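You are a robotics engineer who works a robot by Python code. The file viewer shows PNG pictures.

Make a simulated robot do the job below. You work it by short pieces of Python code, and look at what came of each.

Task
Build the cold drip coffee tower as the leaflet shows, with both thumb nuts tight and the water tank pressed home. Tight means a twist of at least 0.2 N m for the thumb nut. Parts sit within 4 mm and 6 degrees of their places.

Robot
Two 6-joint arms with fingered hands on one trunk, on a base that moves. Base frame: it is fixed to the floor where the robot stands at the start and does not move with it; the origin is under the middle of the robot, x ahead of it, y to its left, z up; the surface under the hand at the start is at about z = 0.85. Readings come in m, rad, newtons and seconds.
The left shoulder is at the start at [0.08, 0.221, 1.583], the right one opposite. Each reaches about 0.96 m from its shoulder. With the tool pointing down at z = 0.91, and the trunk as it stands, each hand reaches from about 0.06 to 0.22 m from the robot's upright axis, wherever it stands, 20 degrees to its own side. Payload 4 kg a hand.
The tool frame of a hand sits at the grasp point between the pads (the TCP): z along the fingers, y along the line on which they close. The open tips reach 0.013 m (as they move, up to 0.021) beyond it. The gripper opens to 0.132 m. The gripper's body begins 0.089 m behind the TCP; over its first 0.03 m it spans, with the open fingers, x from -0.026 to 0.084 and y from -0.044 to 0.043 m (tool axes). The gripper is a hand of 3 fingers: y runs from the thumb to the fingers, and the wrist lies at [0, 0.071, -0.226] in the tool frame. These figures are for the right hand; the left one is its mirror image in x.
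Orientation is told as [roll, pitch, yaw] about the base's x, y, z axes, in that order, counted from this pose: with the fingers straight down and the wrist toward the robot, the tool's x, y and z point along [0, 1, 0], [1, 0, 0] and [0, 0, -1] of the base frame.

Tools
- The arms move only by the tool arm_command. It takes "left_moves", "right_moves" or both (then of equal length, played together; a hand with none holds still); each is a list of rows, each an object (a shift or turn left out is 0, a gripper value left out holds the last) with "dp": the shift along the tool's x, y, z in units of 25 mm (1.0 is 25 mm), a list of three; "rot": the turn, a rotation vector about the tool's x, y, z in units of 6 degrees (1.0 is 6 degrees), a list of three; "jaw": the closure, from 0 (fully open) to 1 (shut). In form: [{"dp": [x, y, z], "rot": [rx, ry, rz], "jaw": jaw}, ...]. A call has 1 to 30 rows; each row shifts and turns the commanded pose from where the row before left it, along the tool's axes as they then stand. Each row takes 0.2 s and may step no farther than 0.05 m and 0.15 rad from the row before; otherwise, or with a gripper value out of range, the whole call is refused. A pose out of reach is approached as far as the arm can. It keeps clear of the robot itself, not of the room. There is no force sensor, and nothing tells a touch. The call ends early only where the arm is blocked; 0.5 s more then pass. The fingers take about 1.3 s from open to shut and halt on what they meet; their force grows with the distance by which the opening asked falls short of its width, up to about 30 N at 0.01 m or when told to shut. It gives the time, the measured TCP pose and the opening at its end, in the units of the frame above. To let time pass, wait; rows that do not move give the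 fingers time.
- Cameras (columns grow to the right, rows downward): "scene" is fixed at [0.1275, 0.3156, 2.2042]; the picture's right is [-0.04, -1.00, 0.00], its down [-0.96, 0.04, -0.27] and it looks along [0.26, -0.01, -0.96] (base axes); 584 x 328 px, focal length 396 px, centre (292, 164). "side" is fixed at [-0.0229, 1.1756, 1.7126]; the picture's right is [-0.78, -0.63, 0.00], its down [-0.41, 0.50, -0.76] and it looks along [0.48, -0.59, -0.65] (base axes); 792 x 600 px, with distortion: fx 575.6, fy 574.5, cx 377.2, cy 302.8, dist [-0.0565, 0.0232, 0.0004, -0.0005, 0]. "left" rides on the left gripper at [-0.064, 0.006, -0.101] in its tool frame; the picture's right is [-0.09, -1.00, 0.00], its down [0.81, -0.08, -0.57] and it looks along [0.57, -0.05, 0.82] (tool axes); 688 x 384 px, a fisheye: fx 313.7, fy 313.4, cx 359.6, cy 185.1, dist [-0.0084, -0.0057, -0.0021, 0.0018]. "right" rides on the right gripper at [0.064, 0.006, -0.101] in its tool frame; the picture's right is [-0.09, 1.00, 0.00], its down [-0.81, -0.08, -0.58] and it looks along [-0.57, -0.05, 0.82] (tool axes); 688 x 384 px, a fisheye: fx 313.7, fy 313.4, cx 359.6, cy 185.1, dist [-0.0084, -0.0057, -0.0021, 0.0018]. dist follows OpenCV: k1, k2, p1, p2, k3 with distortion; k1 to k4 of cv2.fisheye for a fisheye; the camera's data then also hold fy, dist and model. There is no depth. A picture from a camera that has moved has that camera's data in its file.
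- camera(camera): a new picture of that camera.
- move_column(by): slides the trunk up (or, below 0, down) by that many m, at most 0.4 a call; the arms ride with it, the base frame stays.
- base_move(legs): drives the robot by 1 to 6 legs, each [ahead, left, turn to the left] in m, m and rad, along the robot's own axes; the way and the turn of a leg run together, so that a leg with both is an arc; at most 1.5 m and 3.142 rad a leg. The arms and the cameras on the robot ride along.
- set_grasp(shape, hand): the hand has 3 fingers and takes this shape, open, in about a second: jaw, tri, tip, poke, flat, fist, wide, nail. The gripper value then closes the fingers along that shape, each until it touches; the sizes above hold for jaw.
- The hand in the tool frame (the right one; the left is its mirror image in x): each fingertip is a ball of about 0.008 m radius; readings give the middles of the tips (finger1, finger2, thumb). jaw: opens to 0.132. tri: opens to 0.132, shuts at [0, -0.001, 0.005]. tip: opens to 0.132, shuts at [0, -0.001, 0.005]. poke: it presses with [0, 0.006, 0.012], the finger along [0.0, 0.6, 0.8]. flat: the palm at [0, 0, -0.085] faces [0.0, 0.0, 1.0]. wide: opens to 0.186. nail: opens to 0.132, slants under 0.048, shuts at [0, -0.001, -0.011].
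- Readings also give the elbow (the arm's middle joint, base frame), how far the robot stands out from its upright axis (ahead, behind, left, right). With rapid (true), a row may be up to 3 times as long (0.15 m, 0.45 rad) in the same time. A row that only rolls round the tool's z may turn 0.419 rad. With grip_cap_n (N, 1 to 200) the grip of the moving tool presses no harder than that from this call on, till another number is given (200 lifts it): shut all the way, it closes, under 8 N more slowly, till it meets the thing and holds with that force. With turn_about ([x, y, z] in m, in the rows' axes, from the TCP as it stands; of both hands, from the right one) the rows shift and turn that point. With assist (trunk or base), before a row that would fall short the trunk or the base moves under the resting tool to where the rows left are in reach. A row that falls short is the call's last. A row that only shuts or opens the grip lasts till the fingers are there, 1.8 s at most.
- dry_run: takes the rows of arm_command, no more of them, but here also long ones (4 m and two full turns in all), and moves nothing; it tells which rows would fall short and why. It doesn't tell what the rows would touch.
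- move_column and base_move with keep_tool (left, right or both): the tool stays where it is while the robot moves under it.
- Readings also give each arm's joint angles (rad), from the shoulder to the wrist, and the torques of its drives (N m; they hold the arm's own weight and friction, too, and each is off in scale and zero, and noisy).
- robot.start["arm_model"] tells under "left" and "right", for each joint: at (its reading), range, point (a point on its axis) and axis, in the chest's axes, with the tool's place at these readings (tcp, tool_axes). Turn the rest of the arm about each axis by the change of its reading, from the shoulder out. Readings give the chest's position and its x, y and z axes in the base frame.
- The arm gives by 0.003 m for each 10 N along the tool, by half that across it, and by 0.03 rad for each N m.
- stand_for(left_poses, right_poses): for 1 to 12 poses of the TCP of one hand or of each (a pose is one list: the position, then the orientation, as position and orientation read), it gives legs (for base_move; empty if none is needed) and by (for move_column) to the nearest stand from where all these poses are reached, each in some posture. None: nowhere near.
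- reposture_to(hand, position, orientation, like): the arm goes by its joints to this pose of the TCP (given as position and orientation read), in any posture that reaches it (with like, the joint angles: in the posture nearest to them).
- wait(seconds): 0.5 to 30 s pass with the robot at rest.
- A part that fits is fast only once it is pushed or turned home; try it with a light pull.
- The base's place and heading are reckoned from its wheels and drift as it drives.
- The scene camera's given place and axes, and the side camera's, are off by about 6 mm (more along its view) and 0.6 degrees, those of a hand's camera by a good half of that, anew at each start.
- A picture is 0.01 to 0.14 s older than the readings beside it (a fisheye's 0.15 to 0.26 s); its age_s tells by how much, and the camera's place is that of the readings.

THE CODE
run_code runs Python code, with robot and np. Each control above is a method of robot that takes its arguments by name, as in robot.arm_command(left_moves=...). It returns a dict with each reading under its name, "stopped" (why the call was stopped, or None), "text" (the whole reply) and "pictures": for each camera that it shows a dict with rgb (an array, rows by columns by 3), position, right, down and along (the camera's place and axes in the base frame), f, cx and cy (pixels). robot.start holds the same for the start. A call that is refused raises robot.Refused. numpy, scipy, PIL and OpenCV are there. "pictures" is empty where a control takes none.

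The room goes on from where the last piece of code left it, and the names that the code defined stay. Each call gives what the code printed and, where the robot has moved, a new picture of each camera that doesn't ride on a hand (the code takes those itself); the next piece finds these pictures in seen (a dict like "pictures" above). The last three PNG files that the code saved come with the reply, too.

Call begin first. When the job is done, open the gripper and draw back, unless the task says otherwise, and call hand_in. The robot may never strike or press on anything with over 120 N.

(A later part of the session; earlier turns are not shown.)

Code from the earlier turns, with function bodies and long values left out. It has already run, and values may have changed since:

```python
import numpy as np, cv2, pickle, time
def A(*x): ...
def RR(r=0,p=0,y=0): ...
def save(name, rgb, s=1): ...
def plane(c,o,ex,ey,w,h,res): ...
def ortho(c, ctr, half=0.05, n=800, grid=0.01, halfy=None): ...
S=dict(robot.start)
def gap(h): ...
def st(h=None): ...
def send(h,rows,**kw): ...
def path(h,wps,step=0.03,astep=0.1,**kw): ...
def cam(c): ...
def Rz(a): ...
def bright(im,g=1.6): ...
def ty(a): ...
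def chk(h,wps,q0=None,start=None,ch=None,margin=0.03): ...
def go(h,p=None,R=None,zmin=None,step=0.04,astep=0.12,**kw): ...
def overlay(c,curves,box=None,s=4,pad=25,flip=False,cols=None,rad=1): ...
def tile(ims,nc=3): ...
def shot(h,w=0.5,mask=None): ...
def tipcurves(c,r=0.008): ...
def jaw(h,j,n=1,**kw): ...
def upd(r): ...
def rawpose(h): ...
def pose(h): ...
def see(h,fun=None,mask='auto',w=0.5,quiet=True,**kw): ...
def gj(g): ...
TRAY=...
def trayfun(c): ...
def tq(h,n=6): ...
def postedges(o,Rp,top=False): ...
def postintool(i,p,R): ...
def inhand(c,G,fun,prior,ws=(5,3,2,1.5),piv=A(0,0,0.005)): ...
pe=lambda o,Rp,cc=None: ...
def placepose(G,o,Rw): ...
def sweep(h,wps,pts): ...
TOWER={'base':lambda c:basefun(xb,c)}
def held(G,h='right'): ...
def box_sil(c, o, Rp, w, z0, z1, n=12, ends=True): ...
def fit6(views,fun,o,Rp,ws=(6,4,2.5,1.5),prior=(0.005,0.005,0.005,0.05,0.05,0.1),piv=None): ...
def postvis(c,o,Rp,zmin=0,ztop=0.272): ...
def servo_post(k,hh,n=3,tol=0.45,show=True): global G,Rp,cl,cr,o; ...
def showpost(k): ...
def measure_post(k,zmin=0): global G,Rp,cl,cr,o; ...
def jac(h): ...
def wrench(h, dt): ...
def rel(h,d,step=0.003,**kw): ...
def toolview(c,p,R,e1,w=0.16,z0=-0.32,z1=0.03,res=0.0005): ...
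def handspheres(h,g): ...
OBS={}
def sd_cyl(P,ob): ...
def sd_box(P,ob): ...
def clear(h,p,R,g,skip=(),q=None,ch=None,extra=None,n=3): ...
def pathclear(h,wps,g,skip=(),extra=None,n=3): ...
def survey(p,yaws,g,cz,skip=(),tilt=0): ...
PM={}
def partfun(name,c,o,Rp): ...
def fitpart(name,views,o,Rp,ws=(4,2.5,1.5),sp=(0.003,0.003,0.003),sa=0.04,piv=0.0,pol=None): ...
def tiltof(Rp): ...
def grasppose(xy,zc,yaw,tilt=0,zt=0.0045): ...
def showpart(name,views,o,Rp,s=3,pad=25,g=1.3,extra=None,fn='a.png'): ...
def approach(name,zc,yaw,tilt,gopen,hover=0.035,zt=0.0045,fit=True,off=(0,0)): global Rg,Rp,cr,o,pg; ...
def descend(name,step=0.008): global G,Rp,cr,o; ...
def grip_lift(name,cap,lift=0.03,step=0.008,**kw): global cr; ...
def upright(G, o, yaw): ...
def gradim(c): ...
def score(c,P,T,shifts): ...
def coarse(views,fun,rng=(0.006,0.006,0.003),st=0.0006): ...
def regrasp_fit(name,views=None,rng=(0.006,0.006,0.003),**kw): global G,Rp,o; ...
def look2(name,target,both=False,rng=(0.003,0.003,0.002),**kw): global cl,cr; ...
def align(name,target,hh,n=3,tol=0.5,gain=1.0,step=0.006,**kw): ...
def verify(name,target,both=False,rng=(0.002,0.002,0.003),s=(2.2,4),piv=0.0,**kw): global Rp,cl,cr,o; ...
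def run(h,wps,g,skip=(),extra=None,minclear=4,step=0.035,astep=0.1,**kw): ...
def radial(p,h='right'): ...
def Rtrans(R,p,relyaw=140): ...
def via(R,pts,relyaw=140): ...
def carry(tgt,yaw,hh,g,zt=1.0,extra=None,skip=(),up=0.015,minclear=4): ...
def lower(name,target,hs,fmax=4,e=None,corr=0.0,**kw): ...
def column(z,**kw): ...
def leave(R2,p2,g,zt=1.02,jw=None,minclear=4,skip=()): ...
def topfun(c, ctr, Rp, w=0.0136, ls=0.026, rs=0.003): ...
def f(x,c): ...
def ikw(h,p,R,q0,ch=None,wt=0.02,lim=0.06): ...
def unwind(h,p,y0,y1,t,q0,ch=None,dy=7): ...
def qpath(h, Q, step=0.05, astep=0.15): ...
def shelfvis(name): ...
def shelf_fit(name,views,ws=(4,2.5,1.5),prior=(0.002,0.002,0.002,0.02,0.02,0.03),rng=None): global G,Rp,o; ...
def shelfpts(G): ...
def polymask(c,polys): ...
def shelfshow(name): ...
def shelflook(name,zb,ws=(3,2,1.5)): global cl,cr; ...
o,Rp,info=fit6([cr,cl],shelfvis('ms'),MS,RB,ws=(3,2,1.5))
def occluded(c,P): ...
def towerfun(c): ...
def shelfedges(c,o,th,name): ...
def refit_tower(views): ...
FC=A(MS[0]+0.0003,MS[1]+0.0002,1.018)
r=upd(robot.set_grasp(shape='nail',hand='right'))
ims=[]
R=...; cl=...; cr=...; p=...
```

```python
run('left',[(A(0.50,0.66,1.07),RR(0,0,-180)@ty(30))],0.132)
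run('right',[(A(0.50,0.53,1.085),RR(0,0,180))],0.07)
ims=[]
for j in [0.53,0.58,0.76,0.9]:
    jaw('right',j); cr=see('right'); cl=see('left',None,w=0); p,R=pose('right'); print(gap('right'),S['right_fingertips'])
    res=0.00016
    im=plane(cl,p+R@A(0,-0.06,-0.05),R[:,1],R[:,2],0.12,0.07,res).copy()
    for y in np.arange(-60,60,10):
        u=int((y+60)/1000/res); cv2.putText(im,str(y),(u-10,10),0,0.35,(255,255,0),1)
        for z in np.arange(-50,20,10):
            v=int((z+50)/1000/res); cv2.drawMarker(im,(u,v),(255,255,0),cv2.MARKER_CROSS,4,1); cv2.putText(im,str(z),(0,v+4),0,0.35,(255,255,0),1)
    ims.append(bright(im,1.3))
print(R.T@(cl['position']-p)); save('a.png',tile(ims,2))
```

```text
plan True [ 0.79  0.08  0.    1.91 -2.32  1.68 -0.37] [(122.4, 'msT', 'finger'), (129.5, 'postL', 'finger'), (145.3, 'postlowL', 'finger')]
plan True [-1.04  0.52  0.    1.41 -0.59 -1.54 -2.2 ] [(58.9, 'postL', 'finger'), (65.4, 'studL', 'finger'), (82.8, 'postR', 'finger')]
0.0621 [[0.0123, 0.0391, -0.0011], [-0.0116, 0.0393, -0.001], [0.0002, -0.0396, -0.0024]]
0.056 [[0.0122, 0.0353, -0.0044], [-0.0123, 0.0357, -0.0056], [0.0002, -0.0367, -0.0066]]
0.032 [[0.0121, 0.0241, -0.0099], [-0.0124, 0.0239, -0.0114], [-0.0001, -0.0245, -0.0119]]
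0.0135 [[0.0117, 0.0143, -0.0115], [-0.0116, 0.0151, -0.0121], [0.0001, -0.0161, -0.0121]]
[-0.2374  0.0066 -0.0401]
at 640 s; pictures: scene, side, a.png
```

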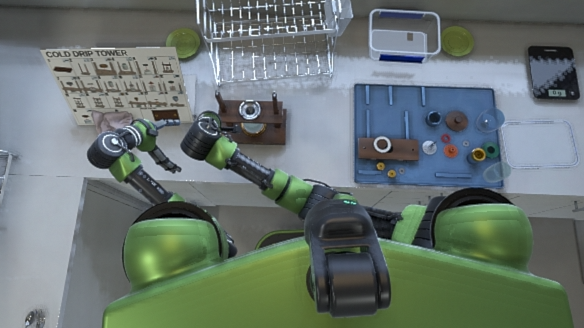

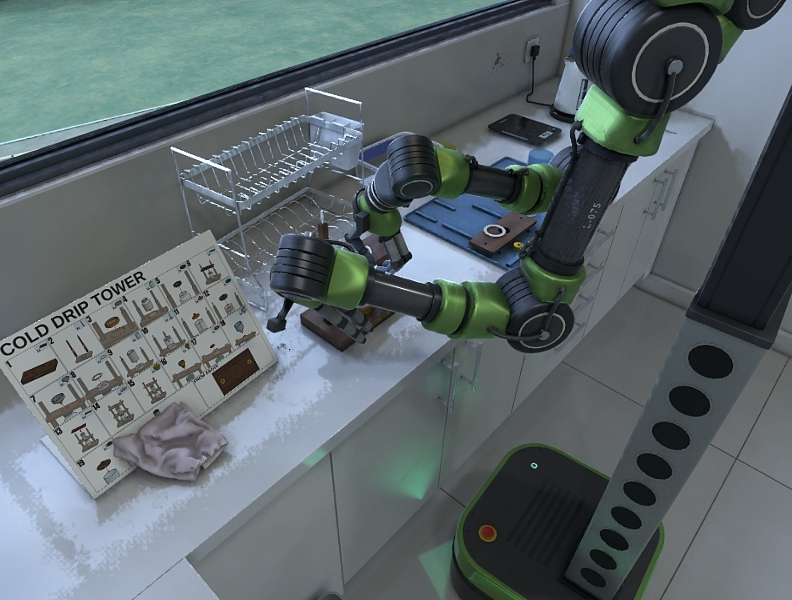

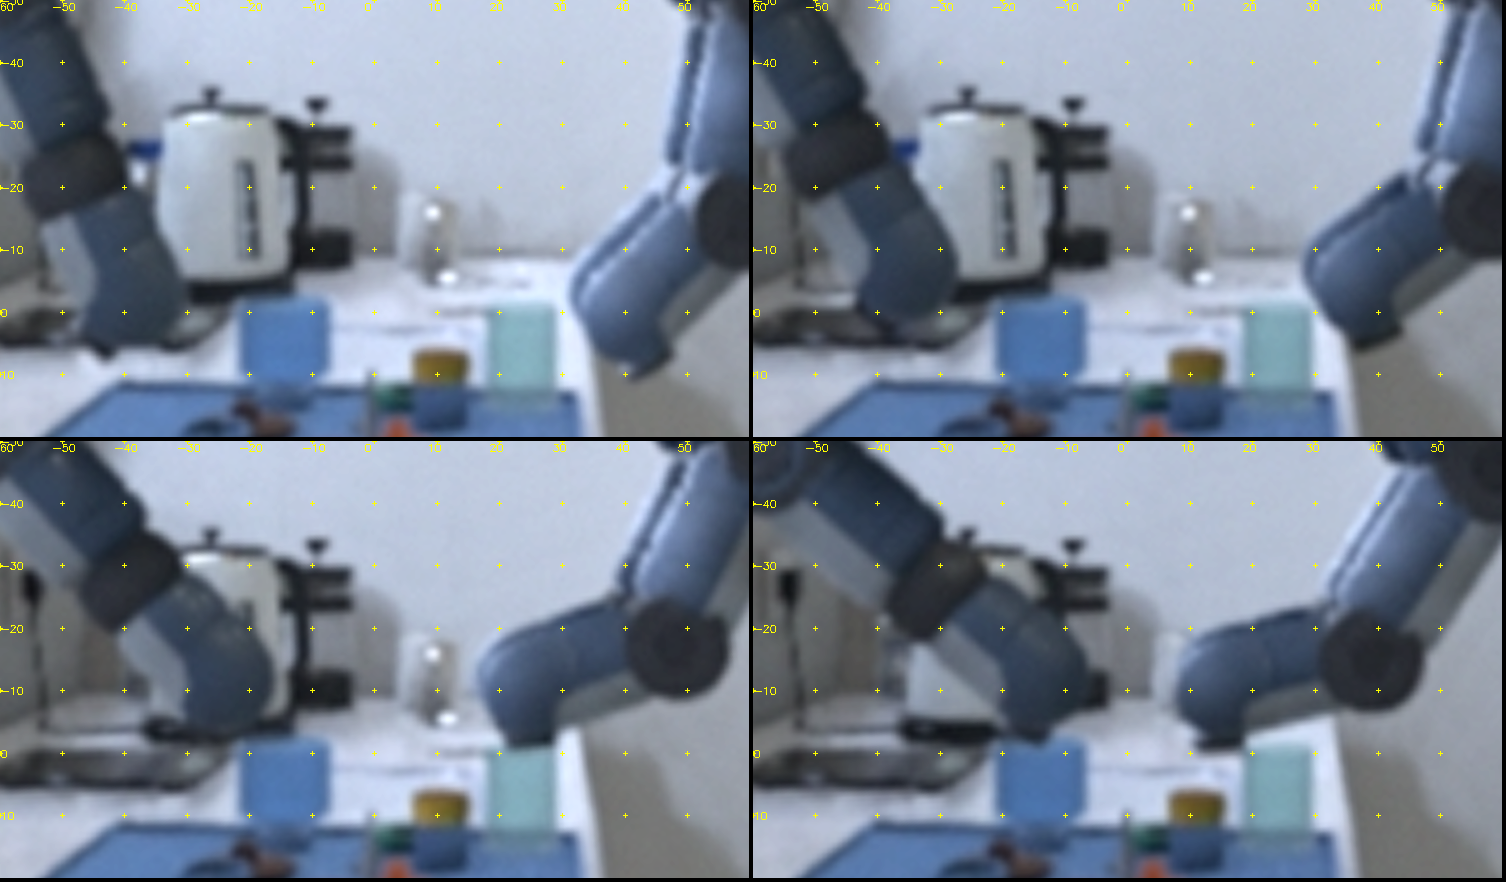

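```python
run('right',[(A(0.48,0.36,1.08),RR(0,0,175),0.62),(A(0.52,0.15,1.0),RR(0,0,140)),(A(0.538,-0.011,0.93),RR(0,0,105))],0.07)
run('left',[(A(0.53,0.65,1.07),RR(0,0,-155)@ty(25))],0.132)
ZW=0.8735
PM['white']=[('full',0.0291,0.003),('full',0.0206,0.003)]
def findflat(name,xy,z):
    global cr,o,Rp
    cr=see('right',trayfun,quiet=False); o0=A(xy[0],xy[1],z)
    o0=o0+coarse([cr],lambda c:partfun(name,c,o0,np.eye(3)),(0.004,0.004,0.0001))
    o,Rp,info=fitpart(name,[cr],o0,np.eye(3),sp=(0.003,0.003,1e-5),sa=1e-5,ws=(2.5,1.5)); print(name,o,info); return o
o=findflat('white',(0.538,-0.0112),ZW); Rg=RR(0,0,105)
go('right',A(o[0],o[1],ZW+0.012)+Rg@A(0,0.0005,0),Rg,step=0.01)
o=findflat('white',o,ZW); print(gap('right'),S['right_fingertips'],pose('right')[0])
showpart('white',[cr],o,Rp,s=3.5,pad=45,g=1.0,extra=lambda c:tipcurves(c))
```

```text
plan True [-0.01 -0.04  0.    1.73 -0.67 -1.5  -1.83] [(43.1, 'ts', 'finger'), (60.3, 'postL', 'finger'), (64.1, 'nut1', 'finger')]
plan True [ 0.66 -0.03  0.    2.07 -2.66  1.39  0.01] [(125.1, 'msT', 'finger'), (131.4, 'postL', 'finger'), (146.9, 'postlowL', 'finger')]
loc right [ 1.2  0.2  0.3  1.   1.6 -0.6] (0.18, 318, 1044)
white [ 0.538  -0.0114  0.8735] (0.45, 75, 96)
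loc right [ 0.2 -0.3 -0.4  1.3  1.6  0.7] (0.14, 197, 1044)
white [ 0.537  -0.0113  0.8749] (0.21, 92, 96)
0.0504 [[0.0119, 0.0321, -0.0094], [-0.012, 0.0326, -0.0086], [-0.0004, -0.0339, -0.0098]] [ 0.5373 -0.0101  0.8854]
at 648 s; pictures: scene, side, a.png
```

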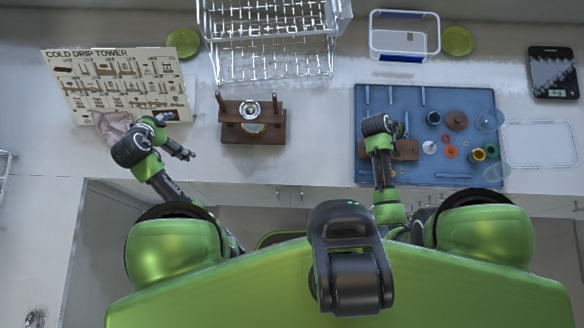

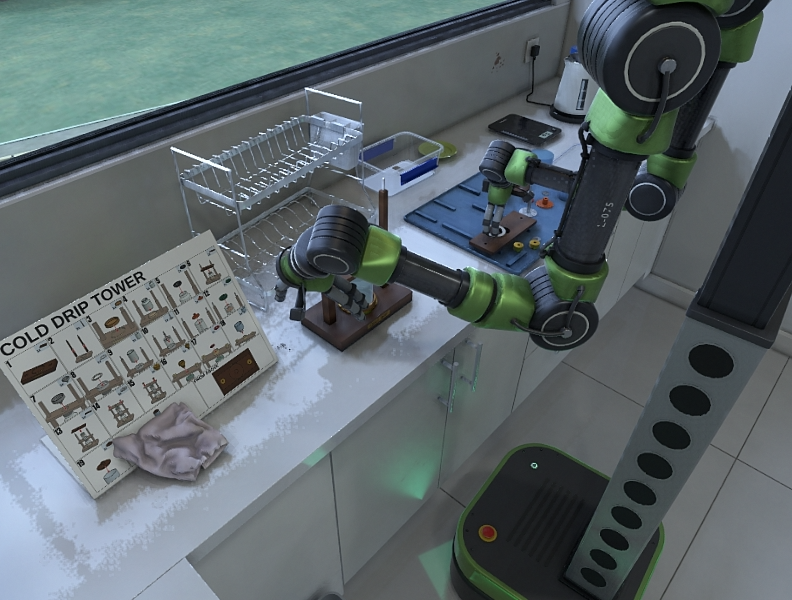

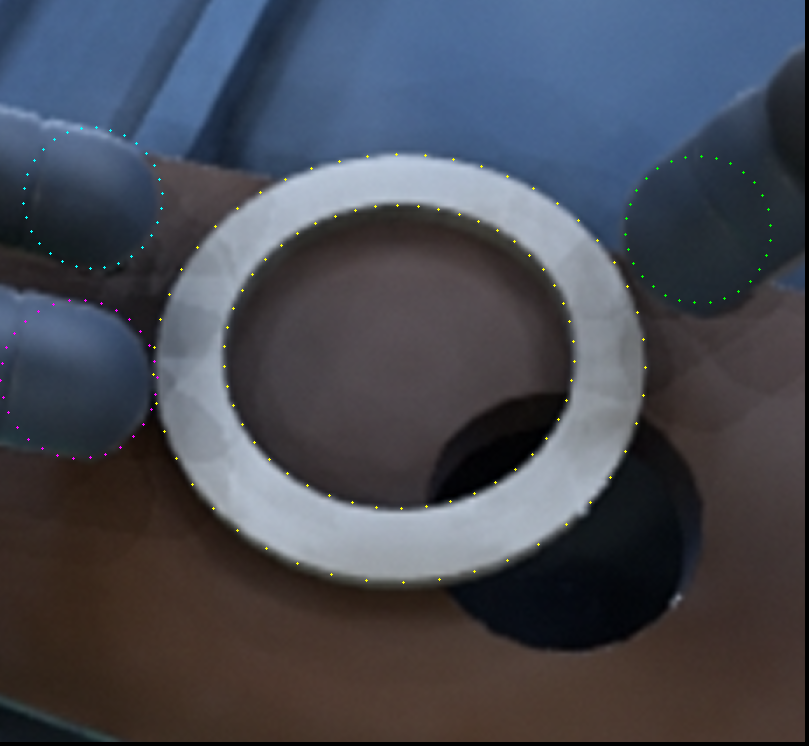

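```python
import inspect
st(); print(S['right_fingertips']); print(PM); print(TRAY.keys(),TOWER.keys(),OBS.keys())
import os; print(sorted(os.listdir('.')))
o=findflat('white',(0.5375,-0.0113),0.8735)
save('a.png',bright(overlay(cr,[partfun('white',cr,o,np.eye(3))],box=(0,0,688,384),s=2,flip=True),1.1))
save('b.png',np.hstack([cv2.resize(cam('scene')['rgb'],None,fx=600/328,fy=600/328),cam('side')['rgb']]))
```

```text
left p [0.5299 0.6502 1.0709] rpy [  25.2    0.1 -155.3] gap 0.1321 q [0.674, -0.04, 0.0, 2.082, -2.642, 1.396, -0.003] t 648.1 stopped None
right p [ 0.5373 -0.0101  0.8854] rpy [  0.2   0.1 105.4] gap 0.0504 q [-0.023, -0.049, 0.0, 1.606, -0.688, -1.403, -1.749] t 648.1 stopped None
[[0.0119, 0.0321, -0.0094], [-0.012, 0.0326, -0.0086], [-0.0004, -0.0339, -0.0098]]
{'coaster': [('full', 0.0402, 0.015), ('full', 0.0365, 0.015), ('near', 0.0402, 0.001)], 'carafe': [('far', 0.0246, 0.0855), ('side', 0.036, 0.005, 0.052), ('near', 0.0358, 0.001)], 'black': [('full', 0.0257, 0.0127), ('full', 0.0069, 0.0124)], 'funnel': [('full', np.float64(0.03314419384368174), np.float64(0.04377797106574721)), ('far', np.float64(0.029390652049790033), np.float64(0.04377797106574721)), ('full', np.float64(0.016159017609064675), np.float64(0.03192094008788937)), ('near', np.float64(0.03314419384368174), np.float64(0.02834021301034395))], 'white': [('full', 0.0291, 0.003), ('full', 0.0206, 0.003)]}
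dict_keys(['ts', 'valve', 'filter', 'orange', 'lid', 'green', 'red', 'w1', 'w2', 'nut1', 'nut2']) dict_keys(['base', 'postL', 'postR', 'tops', 'ms', 'funnel']) dict_keys(['postL', 'postlowL', 'studL', 'postR', 'postlowR', 'studR', 'rack', 'tank', 'cyl', 'valve', 'lid', 'green', 'nut1', 'nut2', 'filter', 'orange', 'knob', 'ts', 'coasterT', 'carafeT', 'neckT', 'w1', 'w2', 'red', 'msT', 'holderF', 'funnelT'])
['.link', '.mark', '.new', '.shown', 'a.png', 'b.png', 'c.png', 'left.png', 'lib1.py', 'lib2.py', 'lib3.py', 'lib4.py', 'lib5.py', 'lib6.py', 'lib7.py', 'now.json', 'pics', 'printed.txt', 'right.png', 'scene.png']
loc right [ 0.2 -0.6 -0.4  1.9  1.6  0.8] (0.13, 195, 1044)
white [ 0.537  -0.0114  0.875 ] (0.24, 90, 96)
at 649 s; pictures: scene, side, a.png, b.png
```

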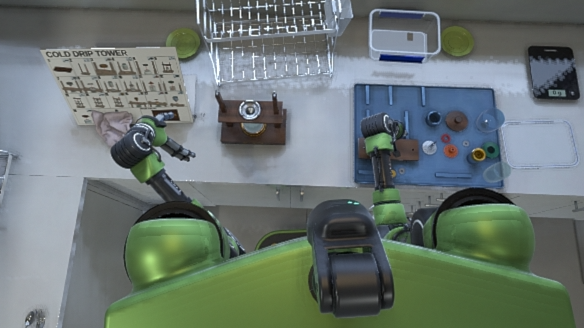

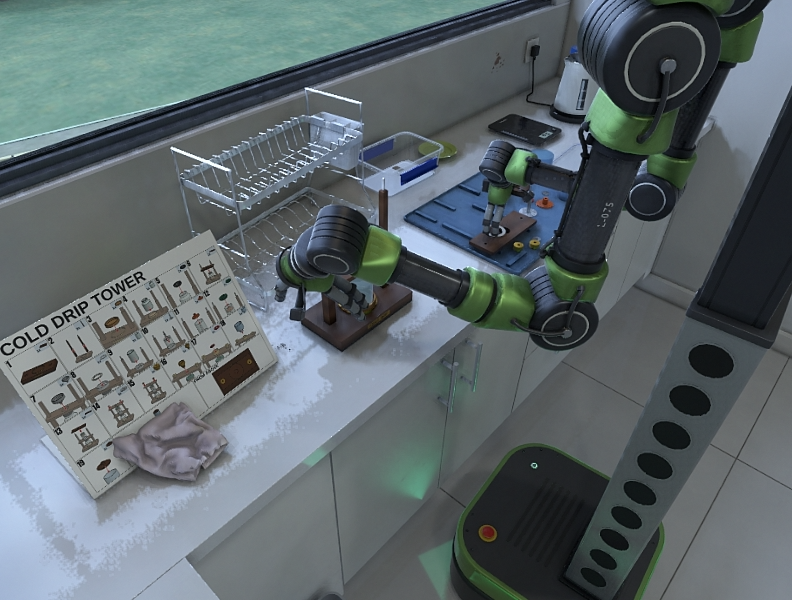

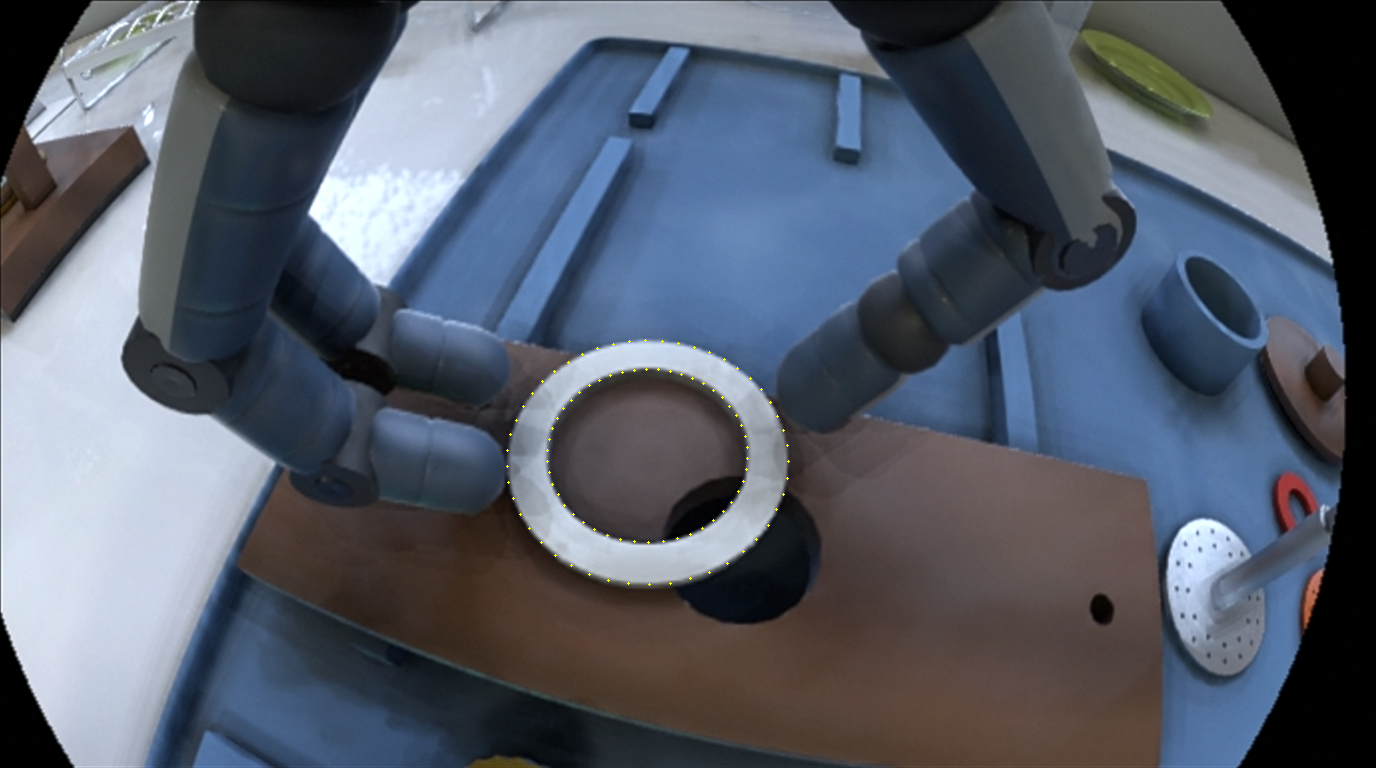

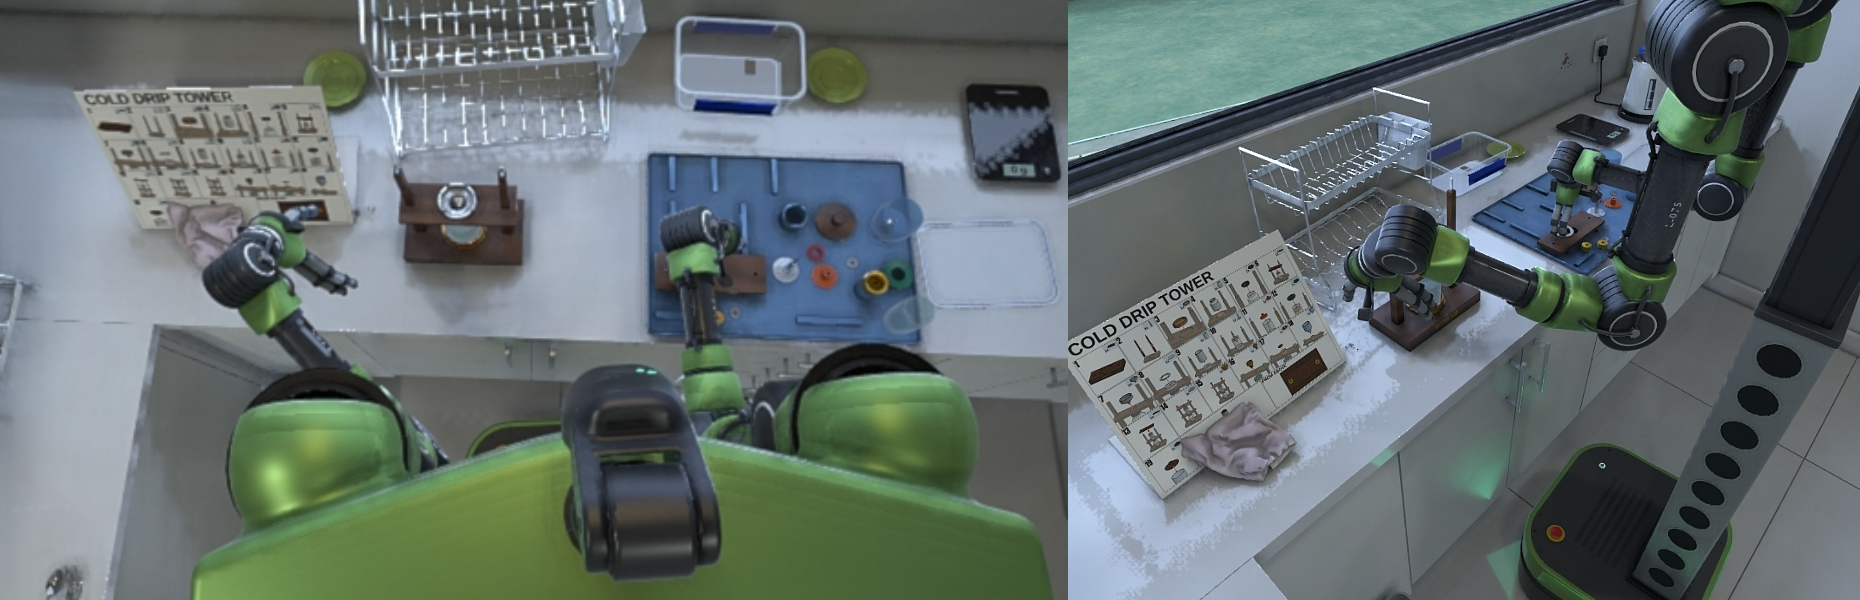

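```python
for j in (0.55,0.58):
    jaw('right',j); print(j,gap('right'),S['right_fingertips'])
o=findflat('white',(0.537,-0.0114),0.875)
save('a.png',bright(overlay(cr,[partfun('white',cr,o,np.eye(3))],box=(200,80,480,260),s=5,flip=True),1.1))
print(pose('right'))
```

```text
0.55 0.0591 [[0.0116, 0.0385, -0.0025], [-0.0128, 0.0382, -0.0035], [0.0005, -0.0386, -0.0039]]
0.58 0.0562 [[0.0118, 0.0304, -0.0063], [-0.0116, 0.0315, -0.005], [-0.0007, -0.0289, -0.0077]]
loc right [ 0.4 -0.6 -0.1 -1.4  0.7 -1.4] (0.19, 184, 1044)
white [ 0.5373 -0.0121  0.875 ] (0.44, 81, 96)
(array([ 0.539 , -0.0096,  0.8845]), array([[-0.9647, -0.2632, -0.0002],
       [-0.2632,  0.9647, -0.0045],
       [ 0.0014, -0.0043, -1.    ]]))
at 651 s; pictures: scene, side, a.png
```

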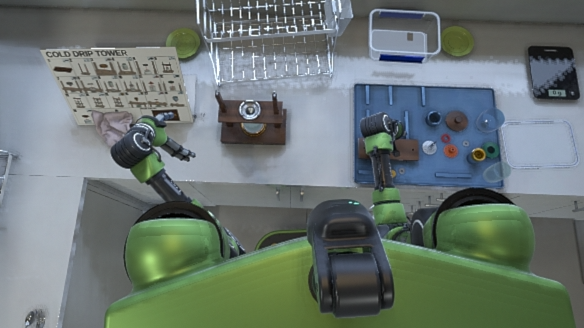

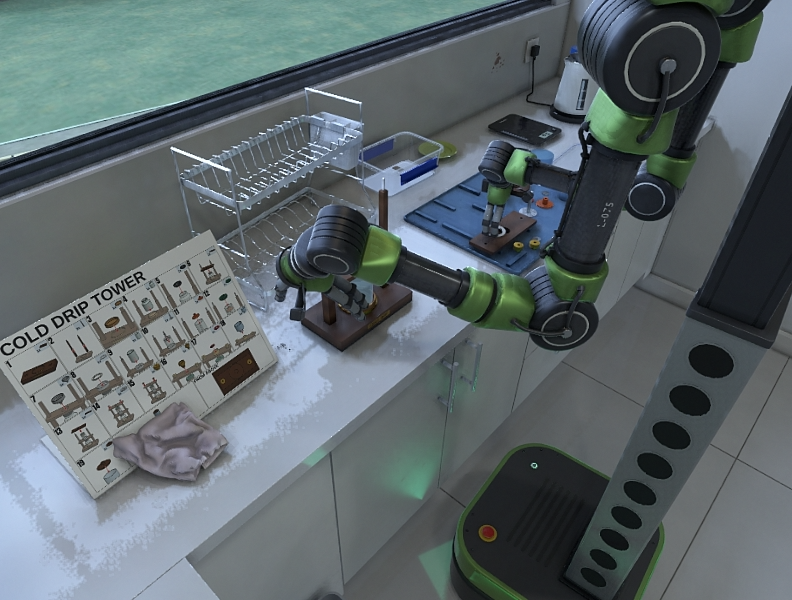

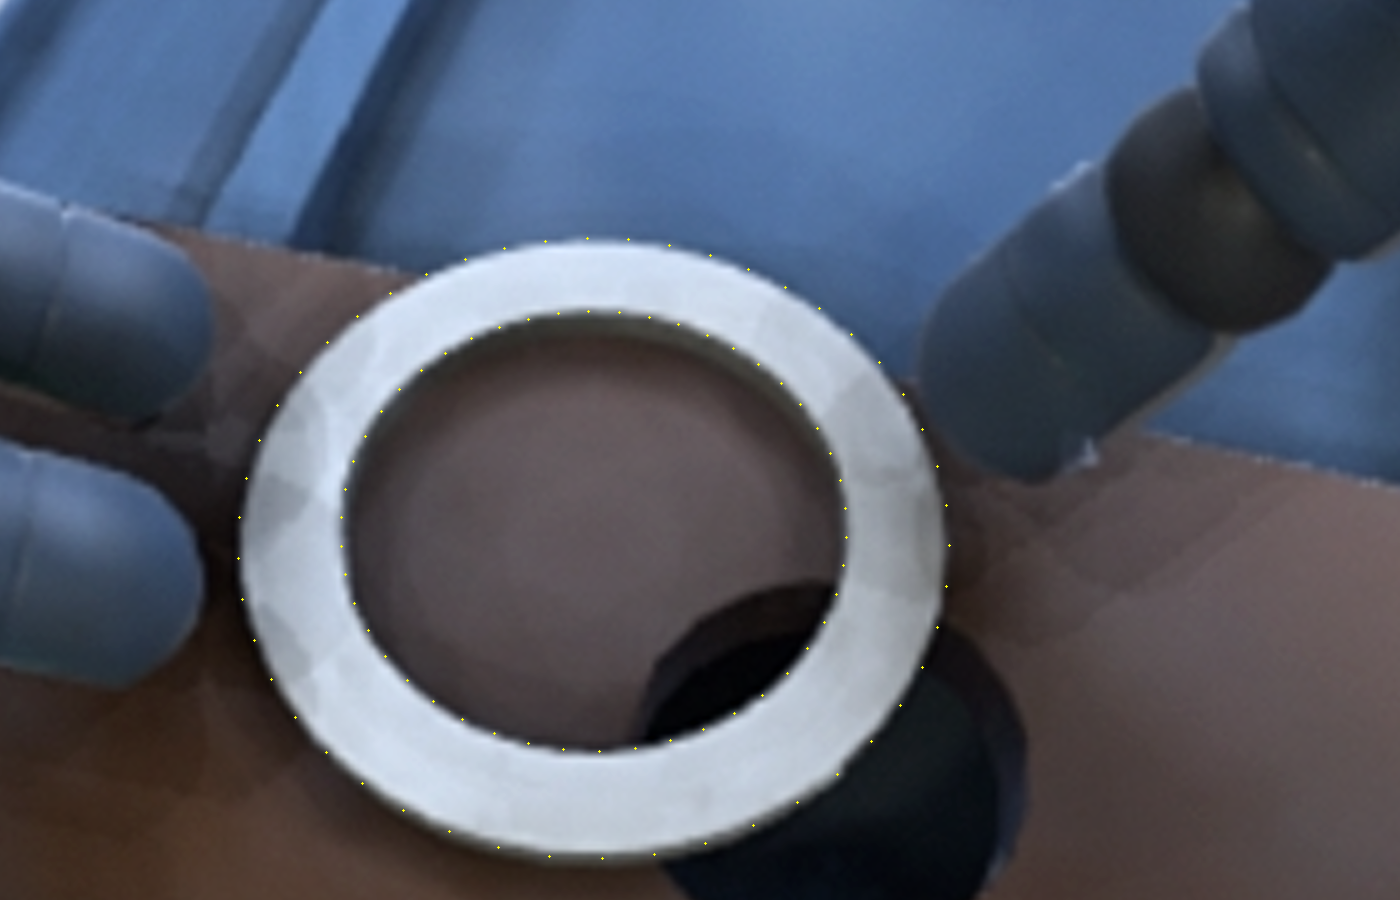

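```python
upd(robot.wait(seconds=0.5)); print(gap('right'),S['right_fingertips'])
p,R=pose('right')
tgt=A(0.5372,-0.0117,0.880)-R@A(0,0.001,0)*0
go('right',tgt,RR(0,0,105),step=0.004)
o=findflat('white',(0.537,-0.0114),0.875); print(pose('right')[0],gap('right'),S['right_fingertips'])
T0=tq('right',3)
for k in range(3):
    rel('right',A(0,0,-0.002),0.002); w=wrench('right',tq('right',2)-T0); print(rawpose('right')[0],np.round(w,2),S['right_fingertips'])
    if w[2]<-2.5: break
o=findflat('white',(0.537,-0.0114),0.875); print(pose('right')[0])
save('a.png',bright(overlay(cr,[partfun('white',cr,o,np.eye(3))],box=(200,80,480,260),s=5,flip=True),1.1))
```

```text
0.0554 [[0.0119, 0.0359, -0.0057], [-0.0126, 0.0342, -0.0065], [-0.0001, -0.0359, -0.0069]]
loc right [ 1.1 -0.9  0.8  0.3  1.6  0.7] (0.2, 183, 1044)
white [ 0.5371 -0.0113  0.875 ] (0.25, 93, 96)
[ 0.536  -0.0122  0.8805] 0.0554 [[0.0119, 0.0359, -0.0057], [-0.0126, 0.0342, -0.0065], [-0.0001, -0.0359, -0.0069]]
[ 0.5368 -0.012   0.878 ] [-1.91  0.58  0.64 -0.03 -0.41  0.08] [[0.0119, 0.0359, -0.0057], [-0.0126, 0.0342, -0.0065], [-0.0001, -0.0359, -0.0069]]
[ 0.5352 -0.0111  0.8776] [-0.    2.55 -2.6  -0.45 -0.16 -0.1 ] [[0.0111, 0.0365, -0.0061], [-0.0122, 0.0359, -0.0056], [-0.0005, -0.0371, -0.0078]]
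loc right [ 0.7 -0.6  0.1 -0.5  1.3  0.9] (0.19, 175, 1044)
white [ 0.5371 -0.0112  0.875 ] (0.28, 93, 96)
[ 0.5364 -0.0118  0.8776]
at 659 s; pictures: scene, side, a.png
```

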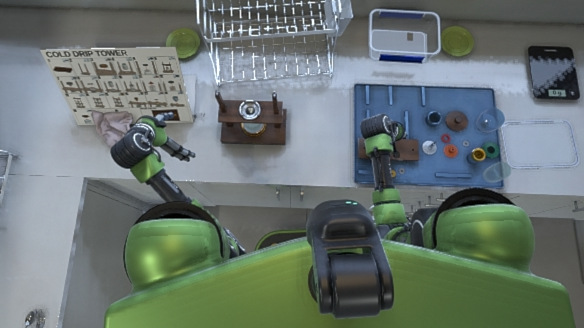

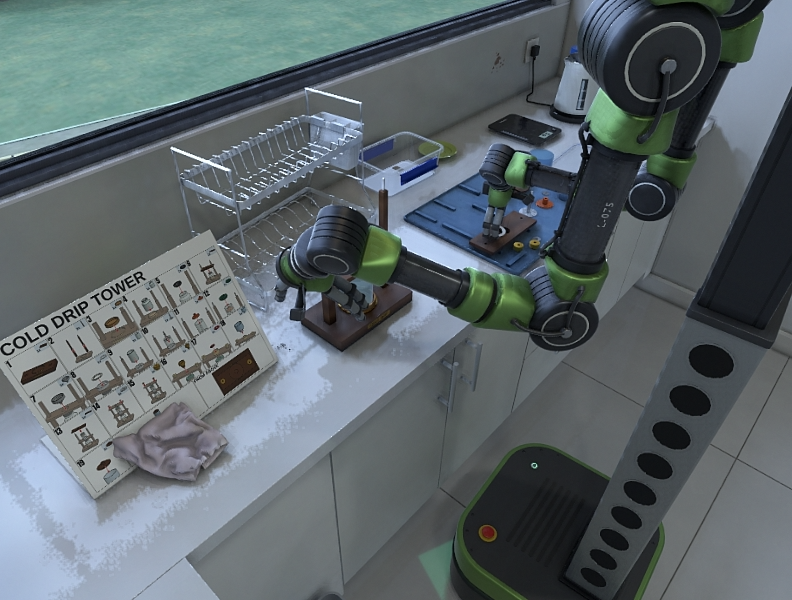

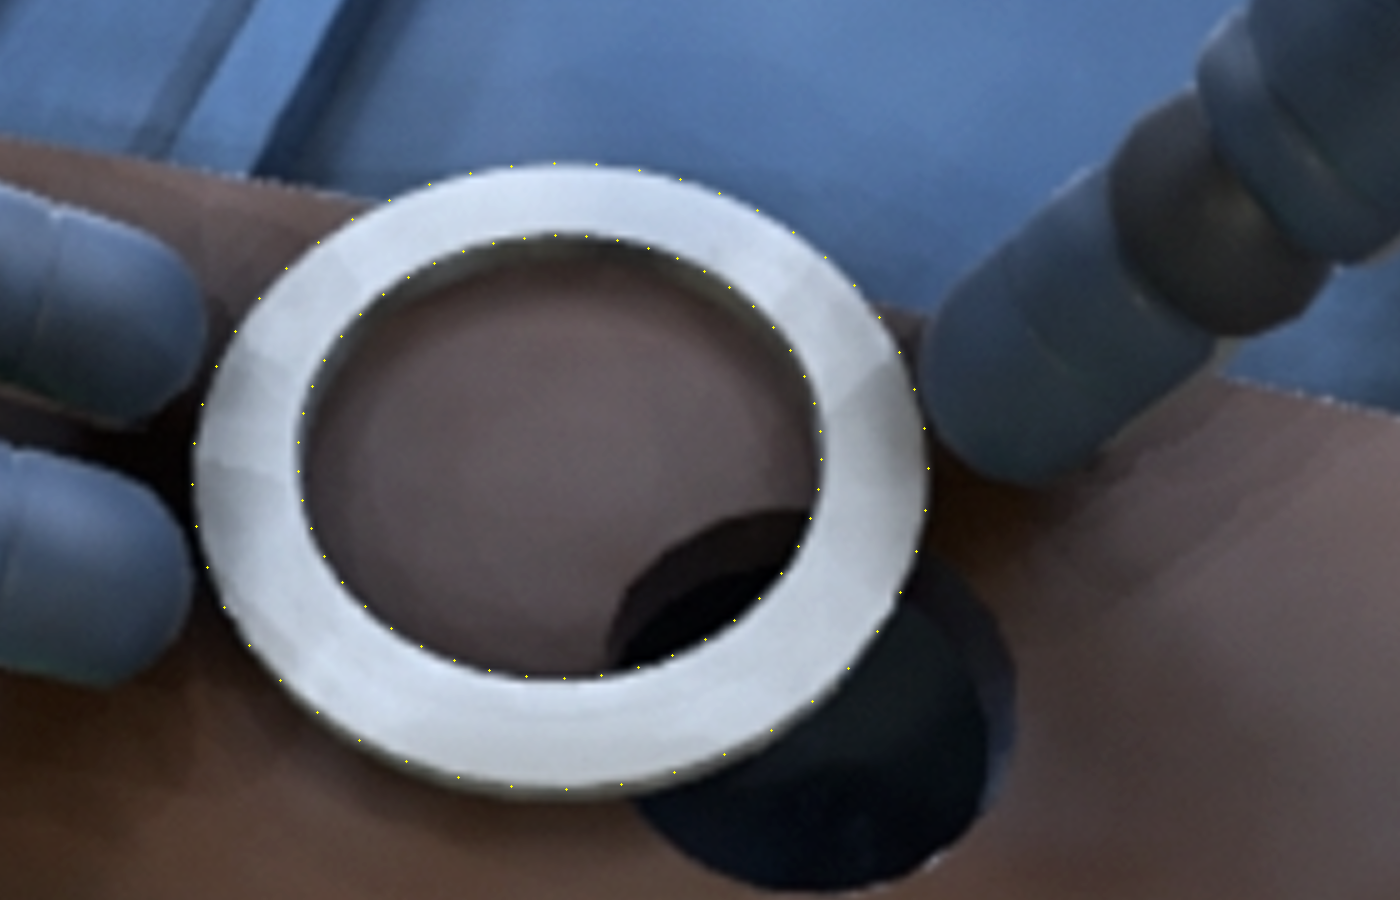

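```python
send('right',[{'dp':[0,0,0.0015/0.025],'jaw':0.60},{'dp':[0,0,0.0015/0.025],'jaw':0.62},{'dp':[0,0,0.001/0.025],'jaw':0.64}],grip_cap_n=5)
jaw('right',1.0,grip_cap_n=5)
w=wrench('right',tq('right',2)-T0); print(rawpose('right')[0],np.round(w,2),gap('right'),S['right_fingertips'])
o=findflat('white',(0.537,-0.0114),0.875); p,R=pose('right'); print(p)
G=(R.T@(o-p),R.T@np.eye(3))
im1=bright(overlay(cr,[partfun('white',cr,o,np.eye(3))],box=(200,80,480,260),s=3,flip=True),1.1)
rel('right',A(0,0,0.024),0.008)
cr=see('right',trayfun); print(gap('right'),S['right_fingertips'])
regrasp_fit('white')
save('a.png',tile([im1,bright(overlay(cr,[partfun('white',cr,o,Rp)],box=(200,80,480,260),s=3,flip=True),1.1)],2)); print(G)
```

```text
[ 0.536  -0.012   0.8732] [-2.83  1.35 -2.59 -0.01 -0.55  0.16] 0.0458 [[0.0121, 0.0311, -0.0105], [-0.011, 0.0311, -0.0099], [-0.0004, -0.032, -0.0113]]
loc right [ 0.1 -1.  -0.4 -1.4  1.1  0.3] (0.16, 150, 1044)
white [ 0.5369 -0.0131  0.875 ] (0.21, 68, 96)
[ 0.5364 -0.0126  0.8727]
0.0436 [[0.0122, 0.03, -0.0111], [-0.012, 0.0295, -0.0107], [-0.0006, -0.03, -0.0126]]
white in-hand change [ 0.02 -0.53  0.11] tilt [ 0.02 -1.57] (0.28, 60, 96)
(array([-0.0003, -0.0011, -0.0022]), array([[-0.9667, -0.2558,  0.0071],
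       [-0.2559,  0.9664, -0.0247],
       [-0.0006, -0.0257, -0.9997]]))
at 663 s; pictures: scene, side, a.png
```

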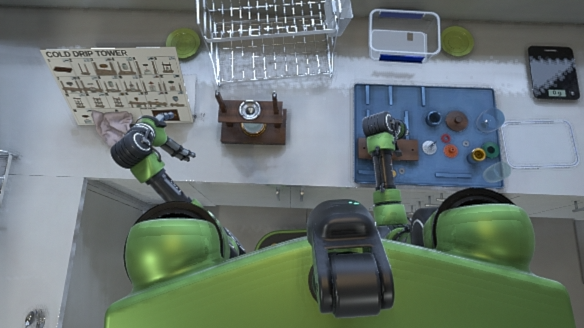

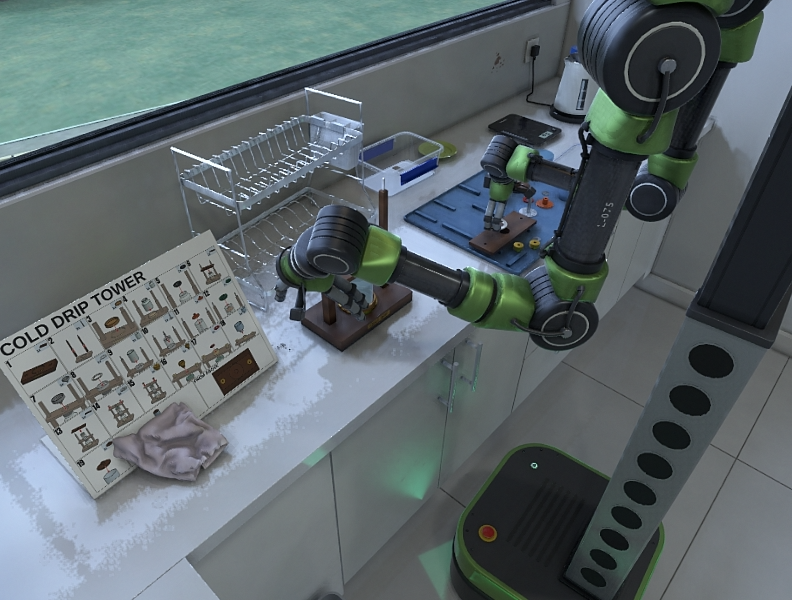

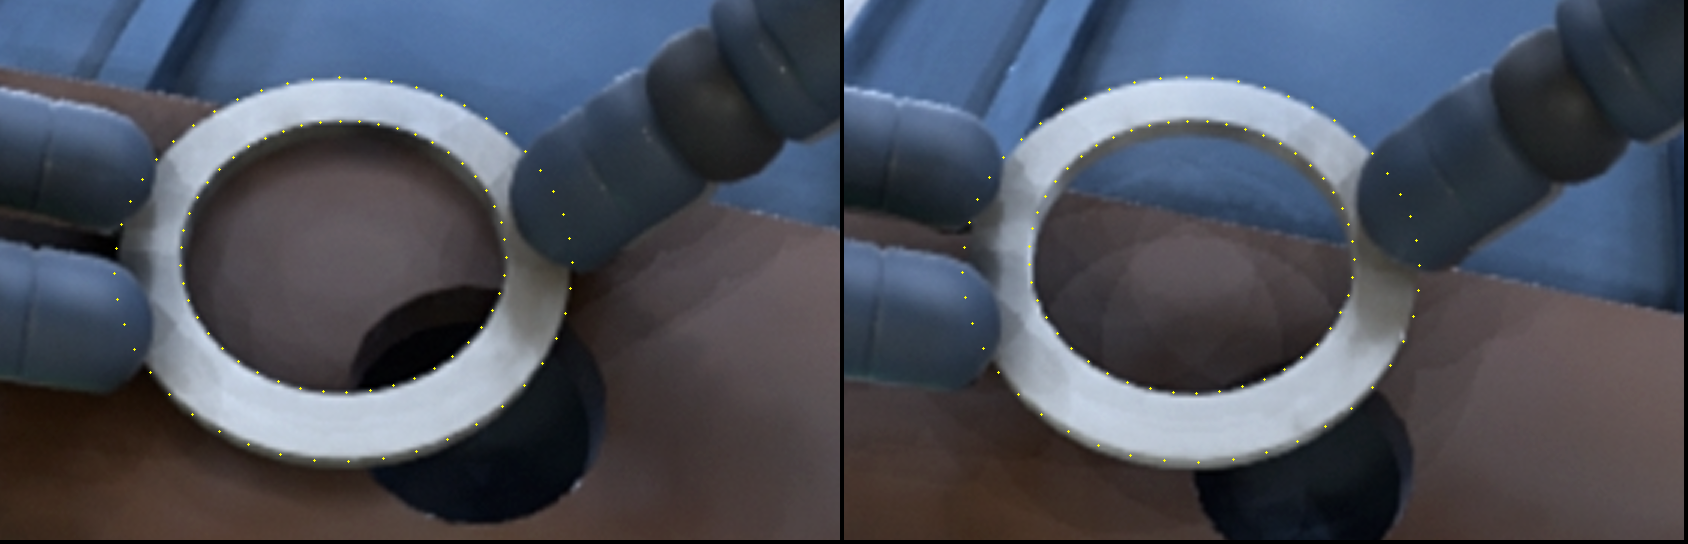

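```python
upd(robot.wait(seconds=3)); cr=see('right',trayfun); regrasp_fit('white',rng=(0.002,0.002,0.002)); print(gap('right'))
def carry(tgt,yaw,hh,g,zt=1.0,extra=None,skip=(),up=0.015,minclear=4,s1=0.03,dg=0.005):
    pp,Rr=upright(G,tgt+A(0,0,hh),yaw); p,R=pose('right'); g0=gap('right')
    z2=max(pp[2]+up,0.97)
    wps=[(A(p[0],p[1],zt),R)]+via(Rr,[(0.5*(p[0]+0.58),0.5*(p[1]+0.05),zt),(0.58,0.08,max(zt,z2)),(0.54,0.28,z2)],relyaw=135)+[(pp+A(-0.11,-0.02,up),Rz(12)@Rr),(pp+A(-0.06,0.008,up),Rr),(pp+A(-0.02,0.005,up),Rr),(pp+A(0,0,up*0.6),Rr),(pp,Rr)]
    ok,q=chk('right',wps,margin=0.0); pc_=pathclear('right',wps,g,skip,extra=extra); print('plan',ok,np.round(q,2),pc_)
    if not ok or pc_[0][0]<minclear: raise Exception('plan refused')
    for w,s in ((wps[:3],s1),(wps[3:5],s1),(wps[5:],0.015)):
        r=path('right',w,s,0.1)
        if 'out of reach' in r['text'] or r['stopped']: raise Exception(r['text'])
        if gap('right')<g0-dg: raise Exception('gap fell %s -> %s'%(g0,gap('right')))
print(FC, S['chest position'])
TW=A(FC[0],FC[1],1.006)
carry(TW,128,0.025,0.046,s1=0.025)
e=look2('white',TW,both=False)
showpart('white',[cr,cl],o,Rp,s=[3,5],pad=35)
```

```text
white in-hand change [ 0.08 -1.97  0.11] tilt [ 0.29 -1.53] (0.3, 62, 96)
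0.0442
[0.6301 0.44   1.018 ] [0.0774, 0.2702, 1.5302]
plan True [-0.81  0.74  0.    0.86 -0.72 -1.69 -1.48] [(-2.4, 'funnelT', 'finger'), (12.8, 'msT', 'finger'), (23.2, 'ts', 'finger')]
Traceback (most recent call last):
  File "code102", line 14, in <module>
    carry(TW,128,0.025,0.046,s1=0.025)
    ~~~~~^^^^^^^^^^^^^^^^^^^^^^^^^^^^^
  File "code102", line 7, in carry
    if not ok or pc_[0][0]<minclear: raise Exception('plan refused')
                                     ^^^^^^^^^^^^^^^^^^^^^^^^^^^^^^^
Exception: plan refused
at 667 s; pictures: scene, side
```

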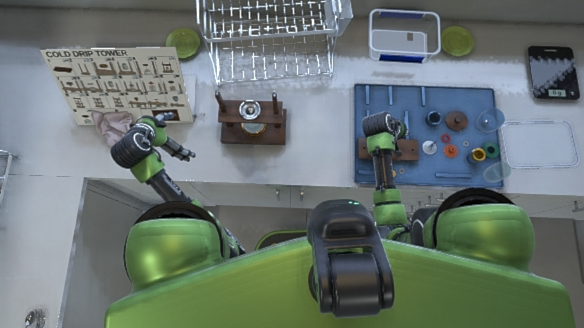

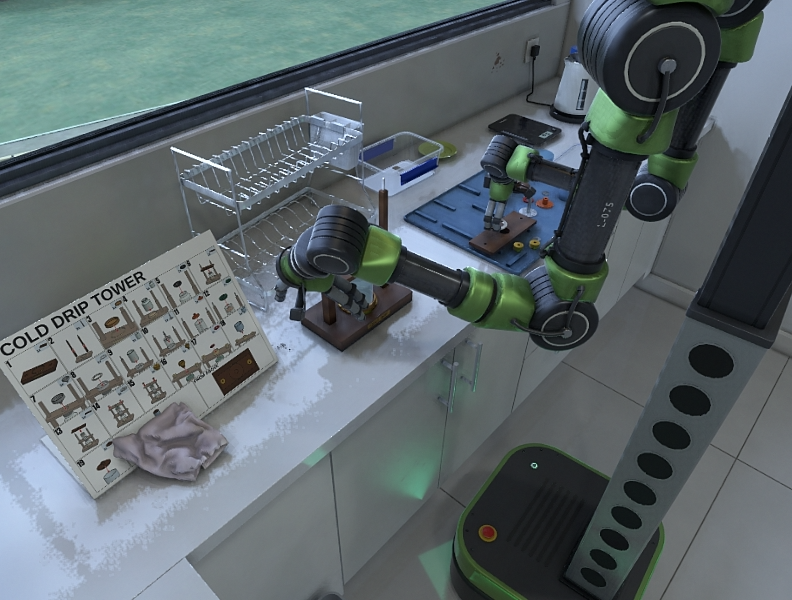

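```python
for i in range(2):
    upd(robot.wait(seconds=2)); cr=see('right',trayfun); regrasp_fit('white',rng=(0.003,0.003,0.002)); print(gap('right'),S['right_fingertips'],G[0])
showpart('white',[cr],o,Rp,s=5,pad=45)
```

```text
white in-hand change [-0.15  2.58 -0.02] tilt [ 0.75 -0.42] (0.31, 59, 96)
0.044 [[0.0122, 0.03, -0.0111], [-0.0117, 0.0313, -0.0101], [0.0, -0.0304, -0.0133]] [-0.0004 -0.0005 -0.0021]
white in-hand change [-0.1  -2.06  0.4 ] tilt [ 0.74 -0.32] (0.34, 59, 96)
0.044 [[0.0122, 0.03, -0.0111], [-0.0117, 0.0313, -0.0101], [0.0, -0.0304, -0.0133]] [-0.0005 -0.0026 -0.0017]
at 672 s; pictures: scene, side, a.png
```

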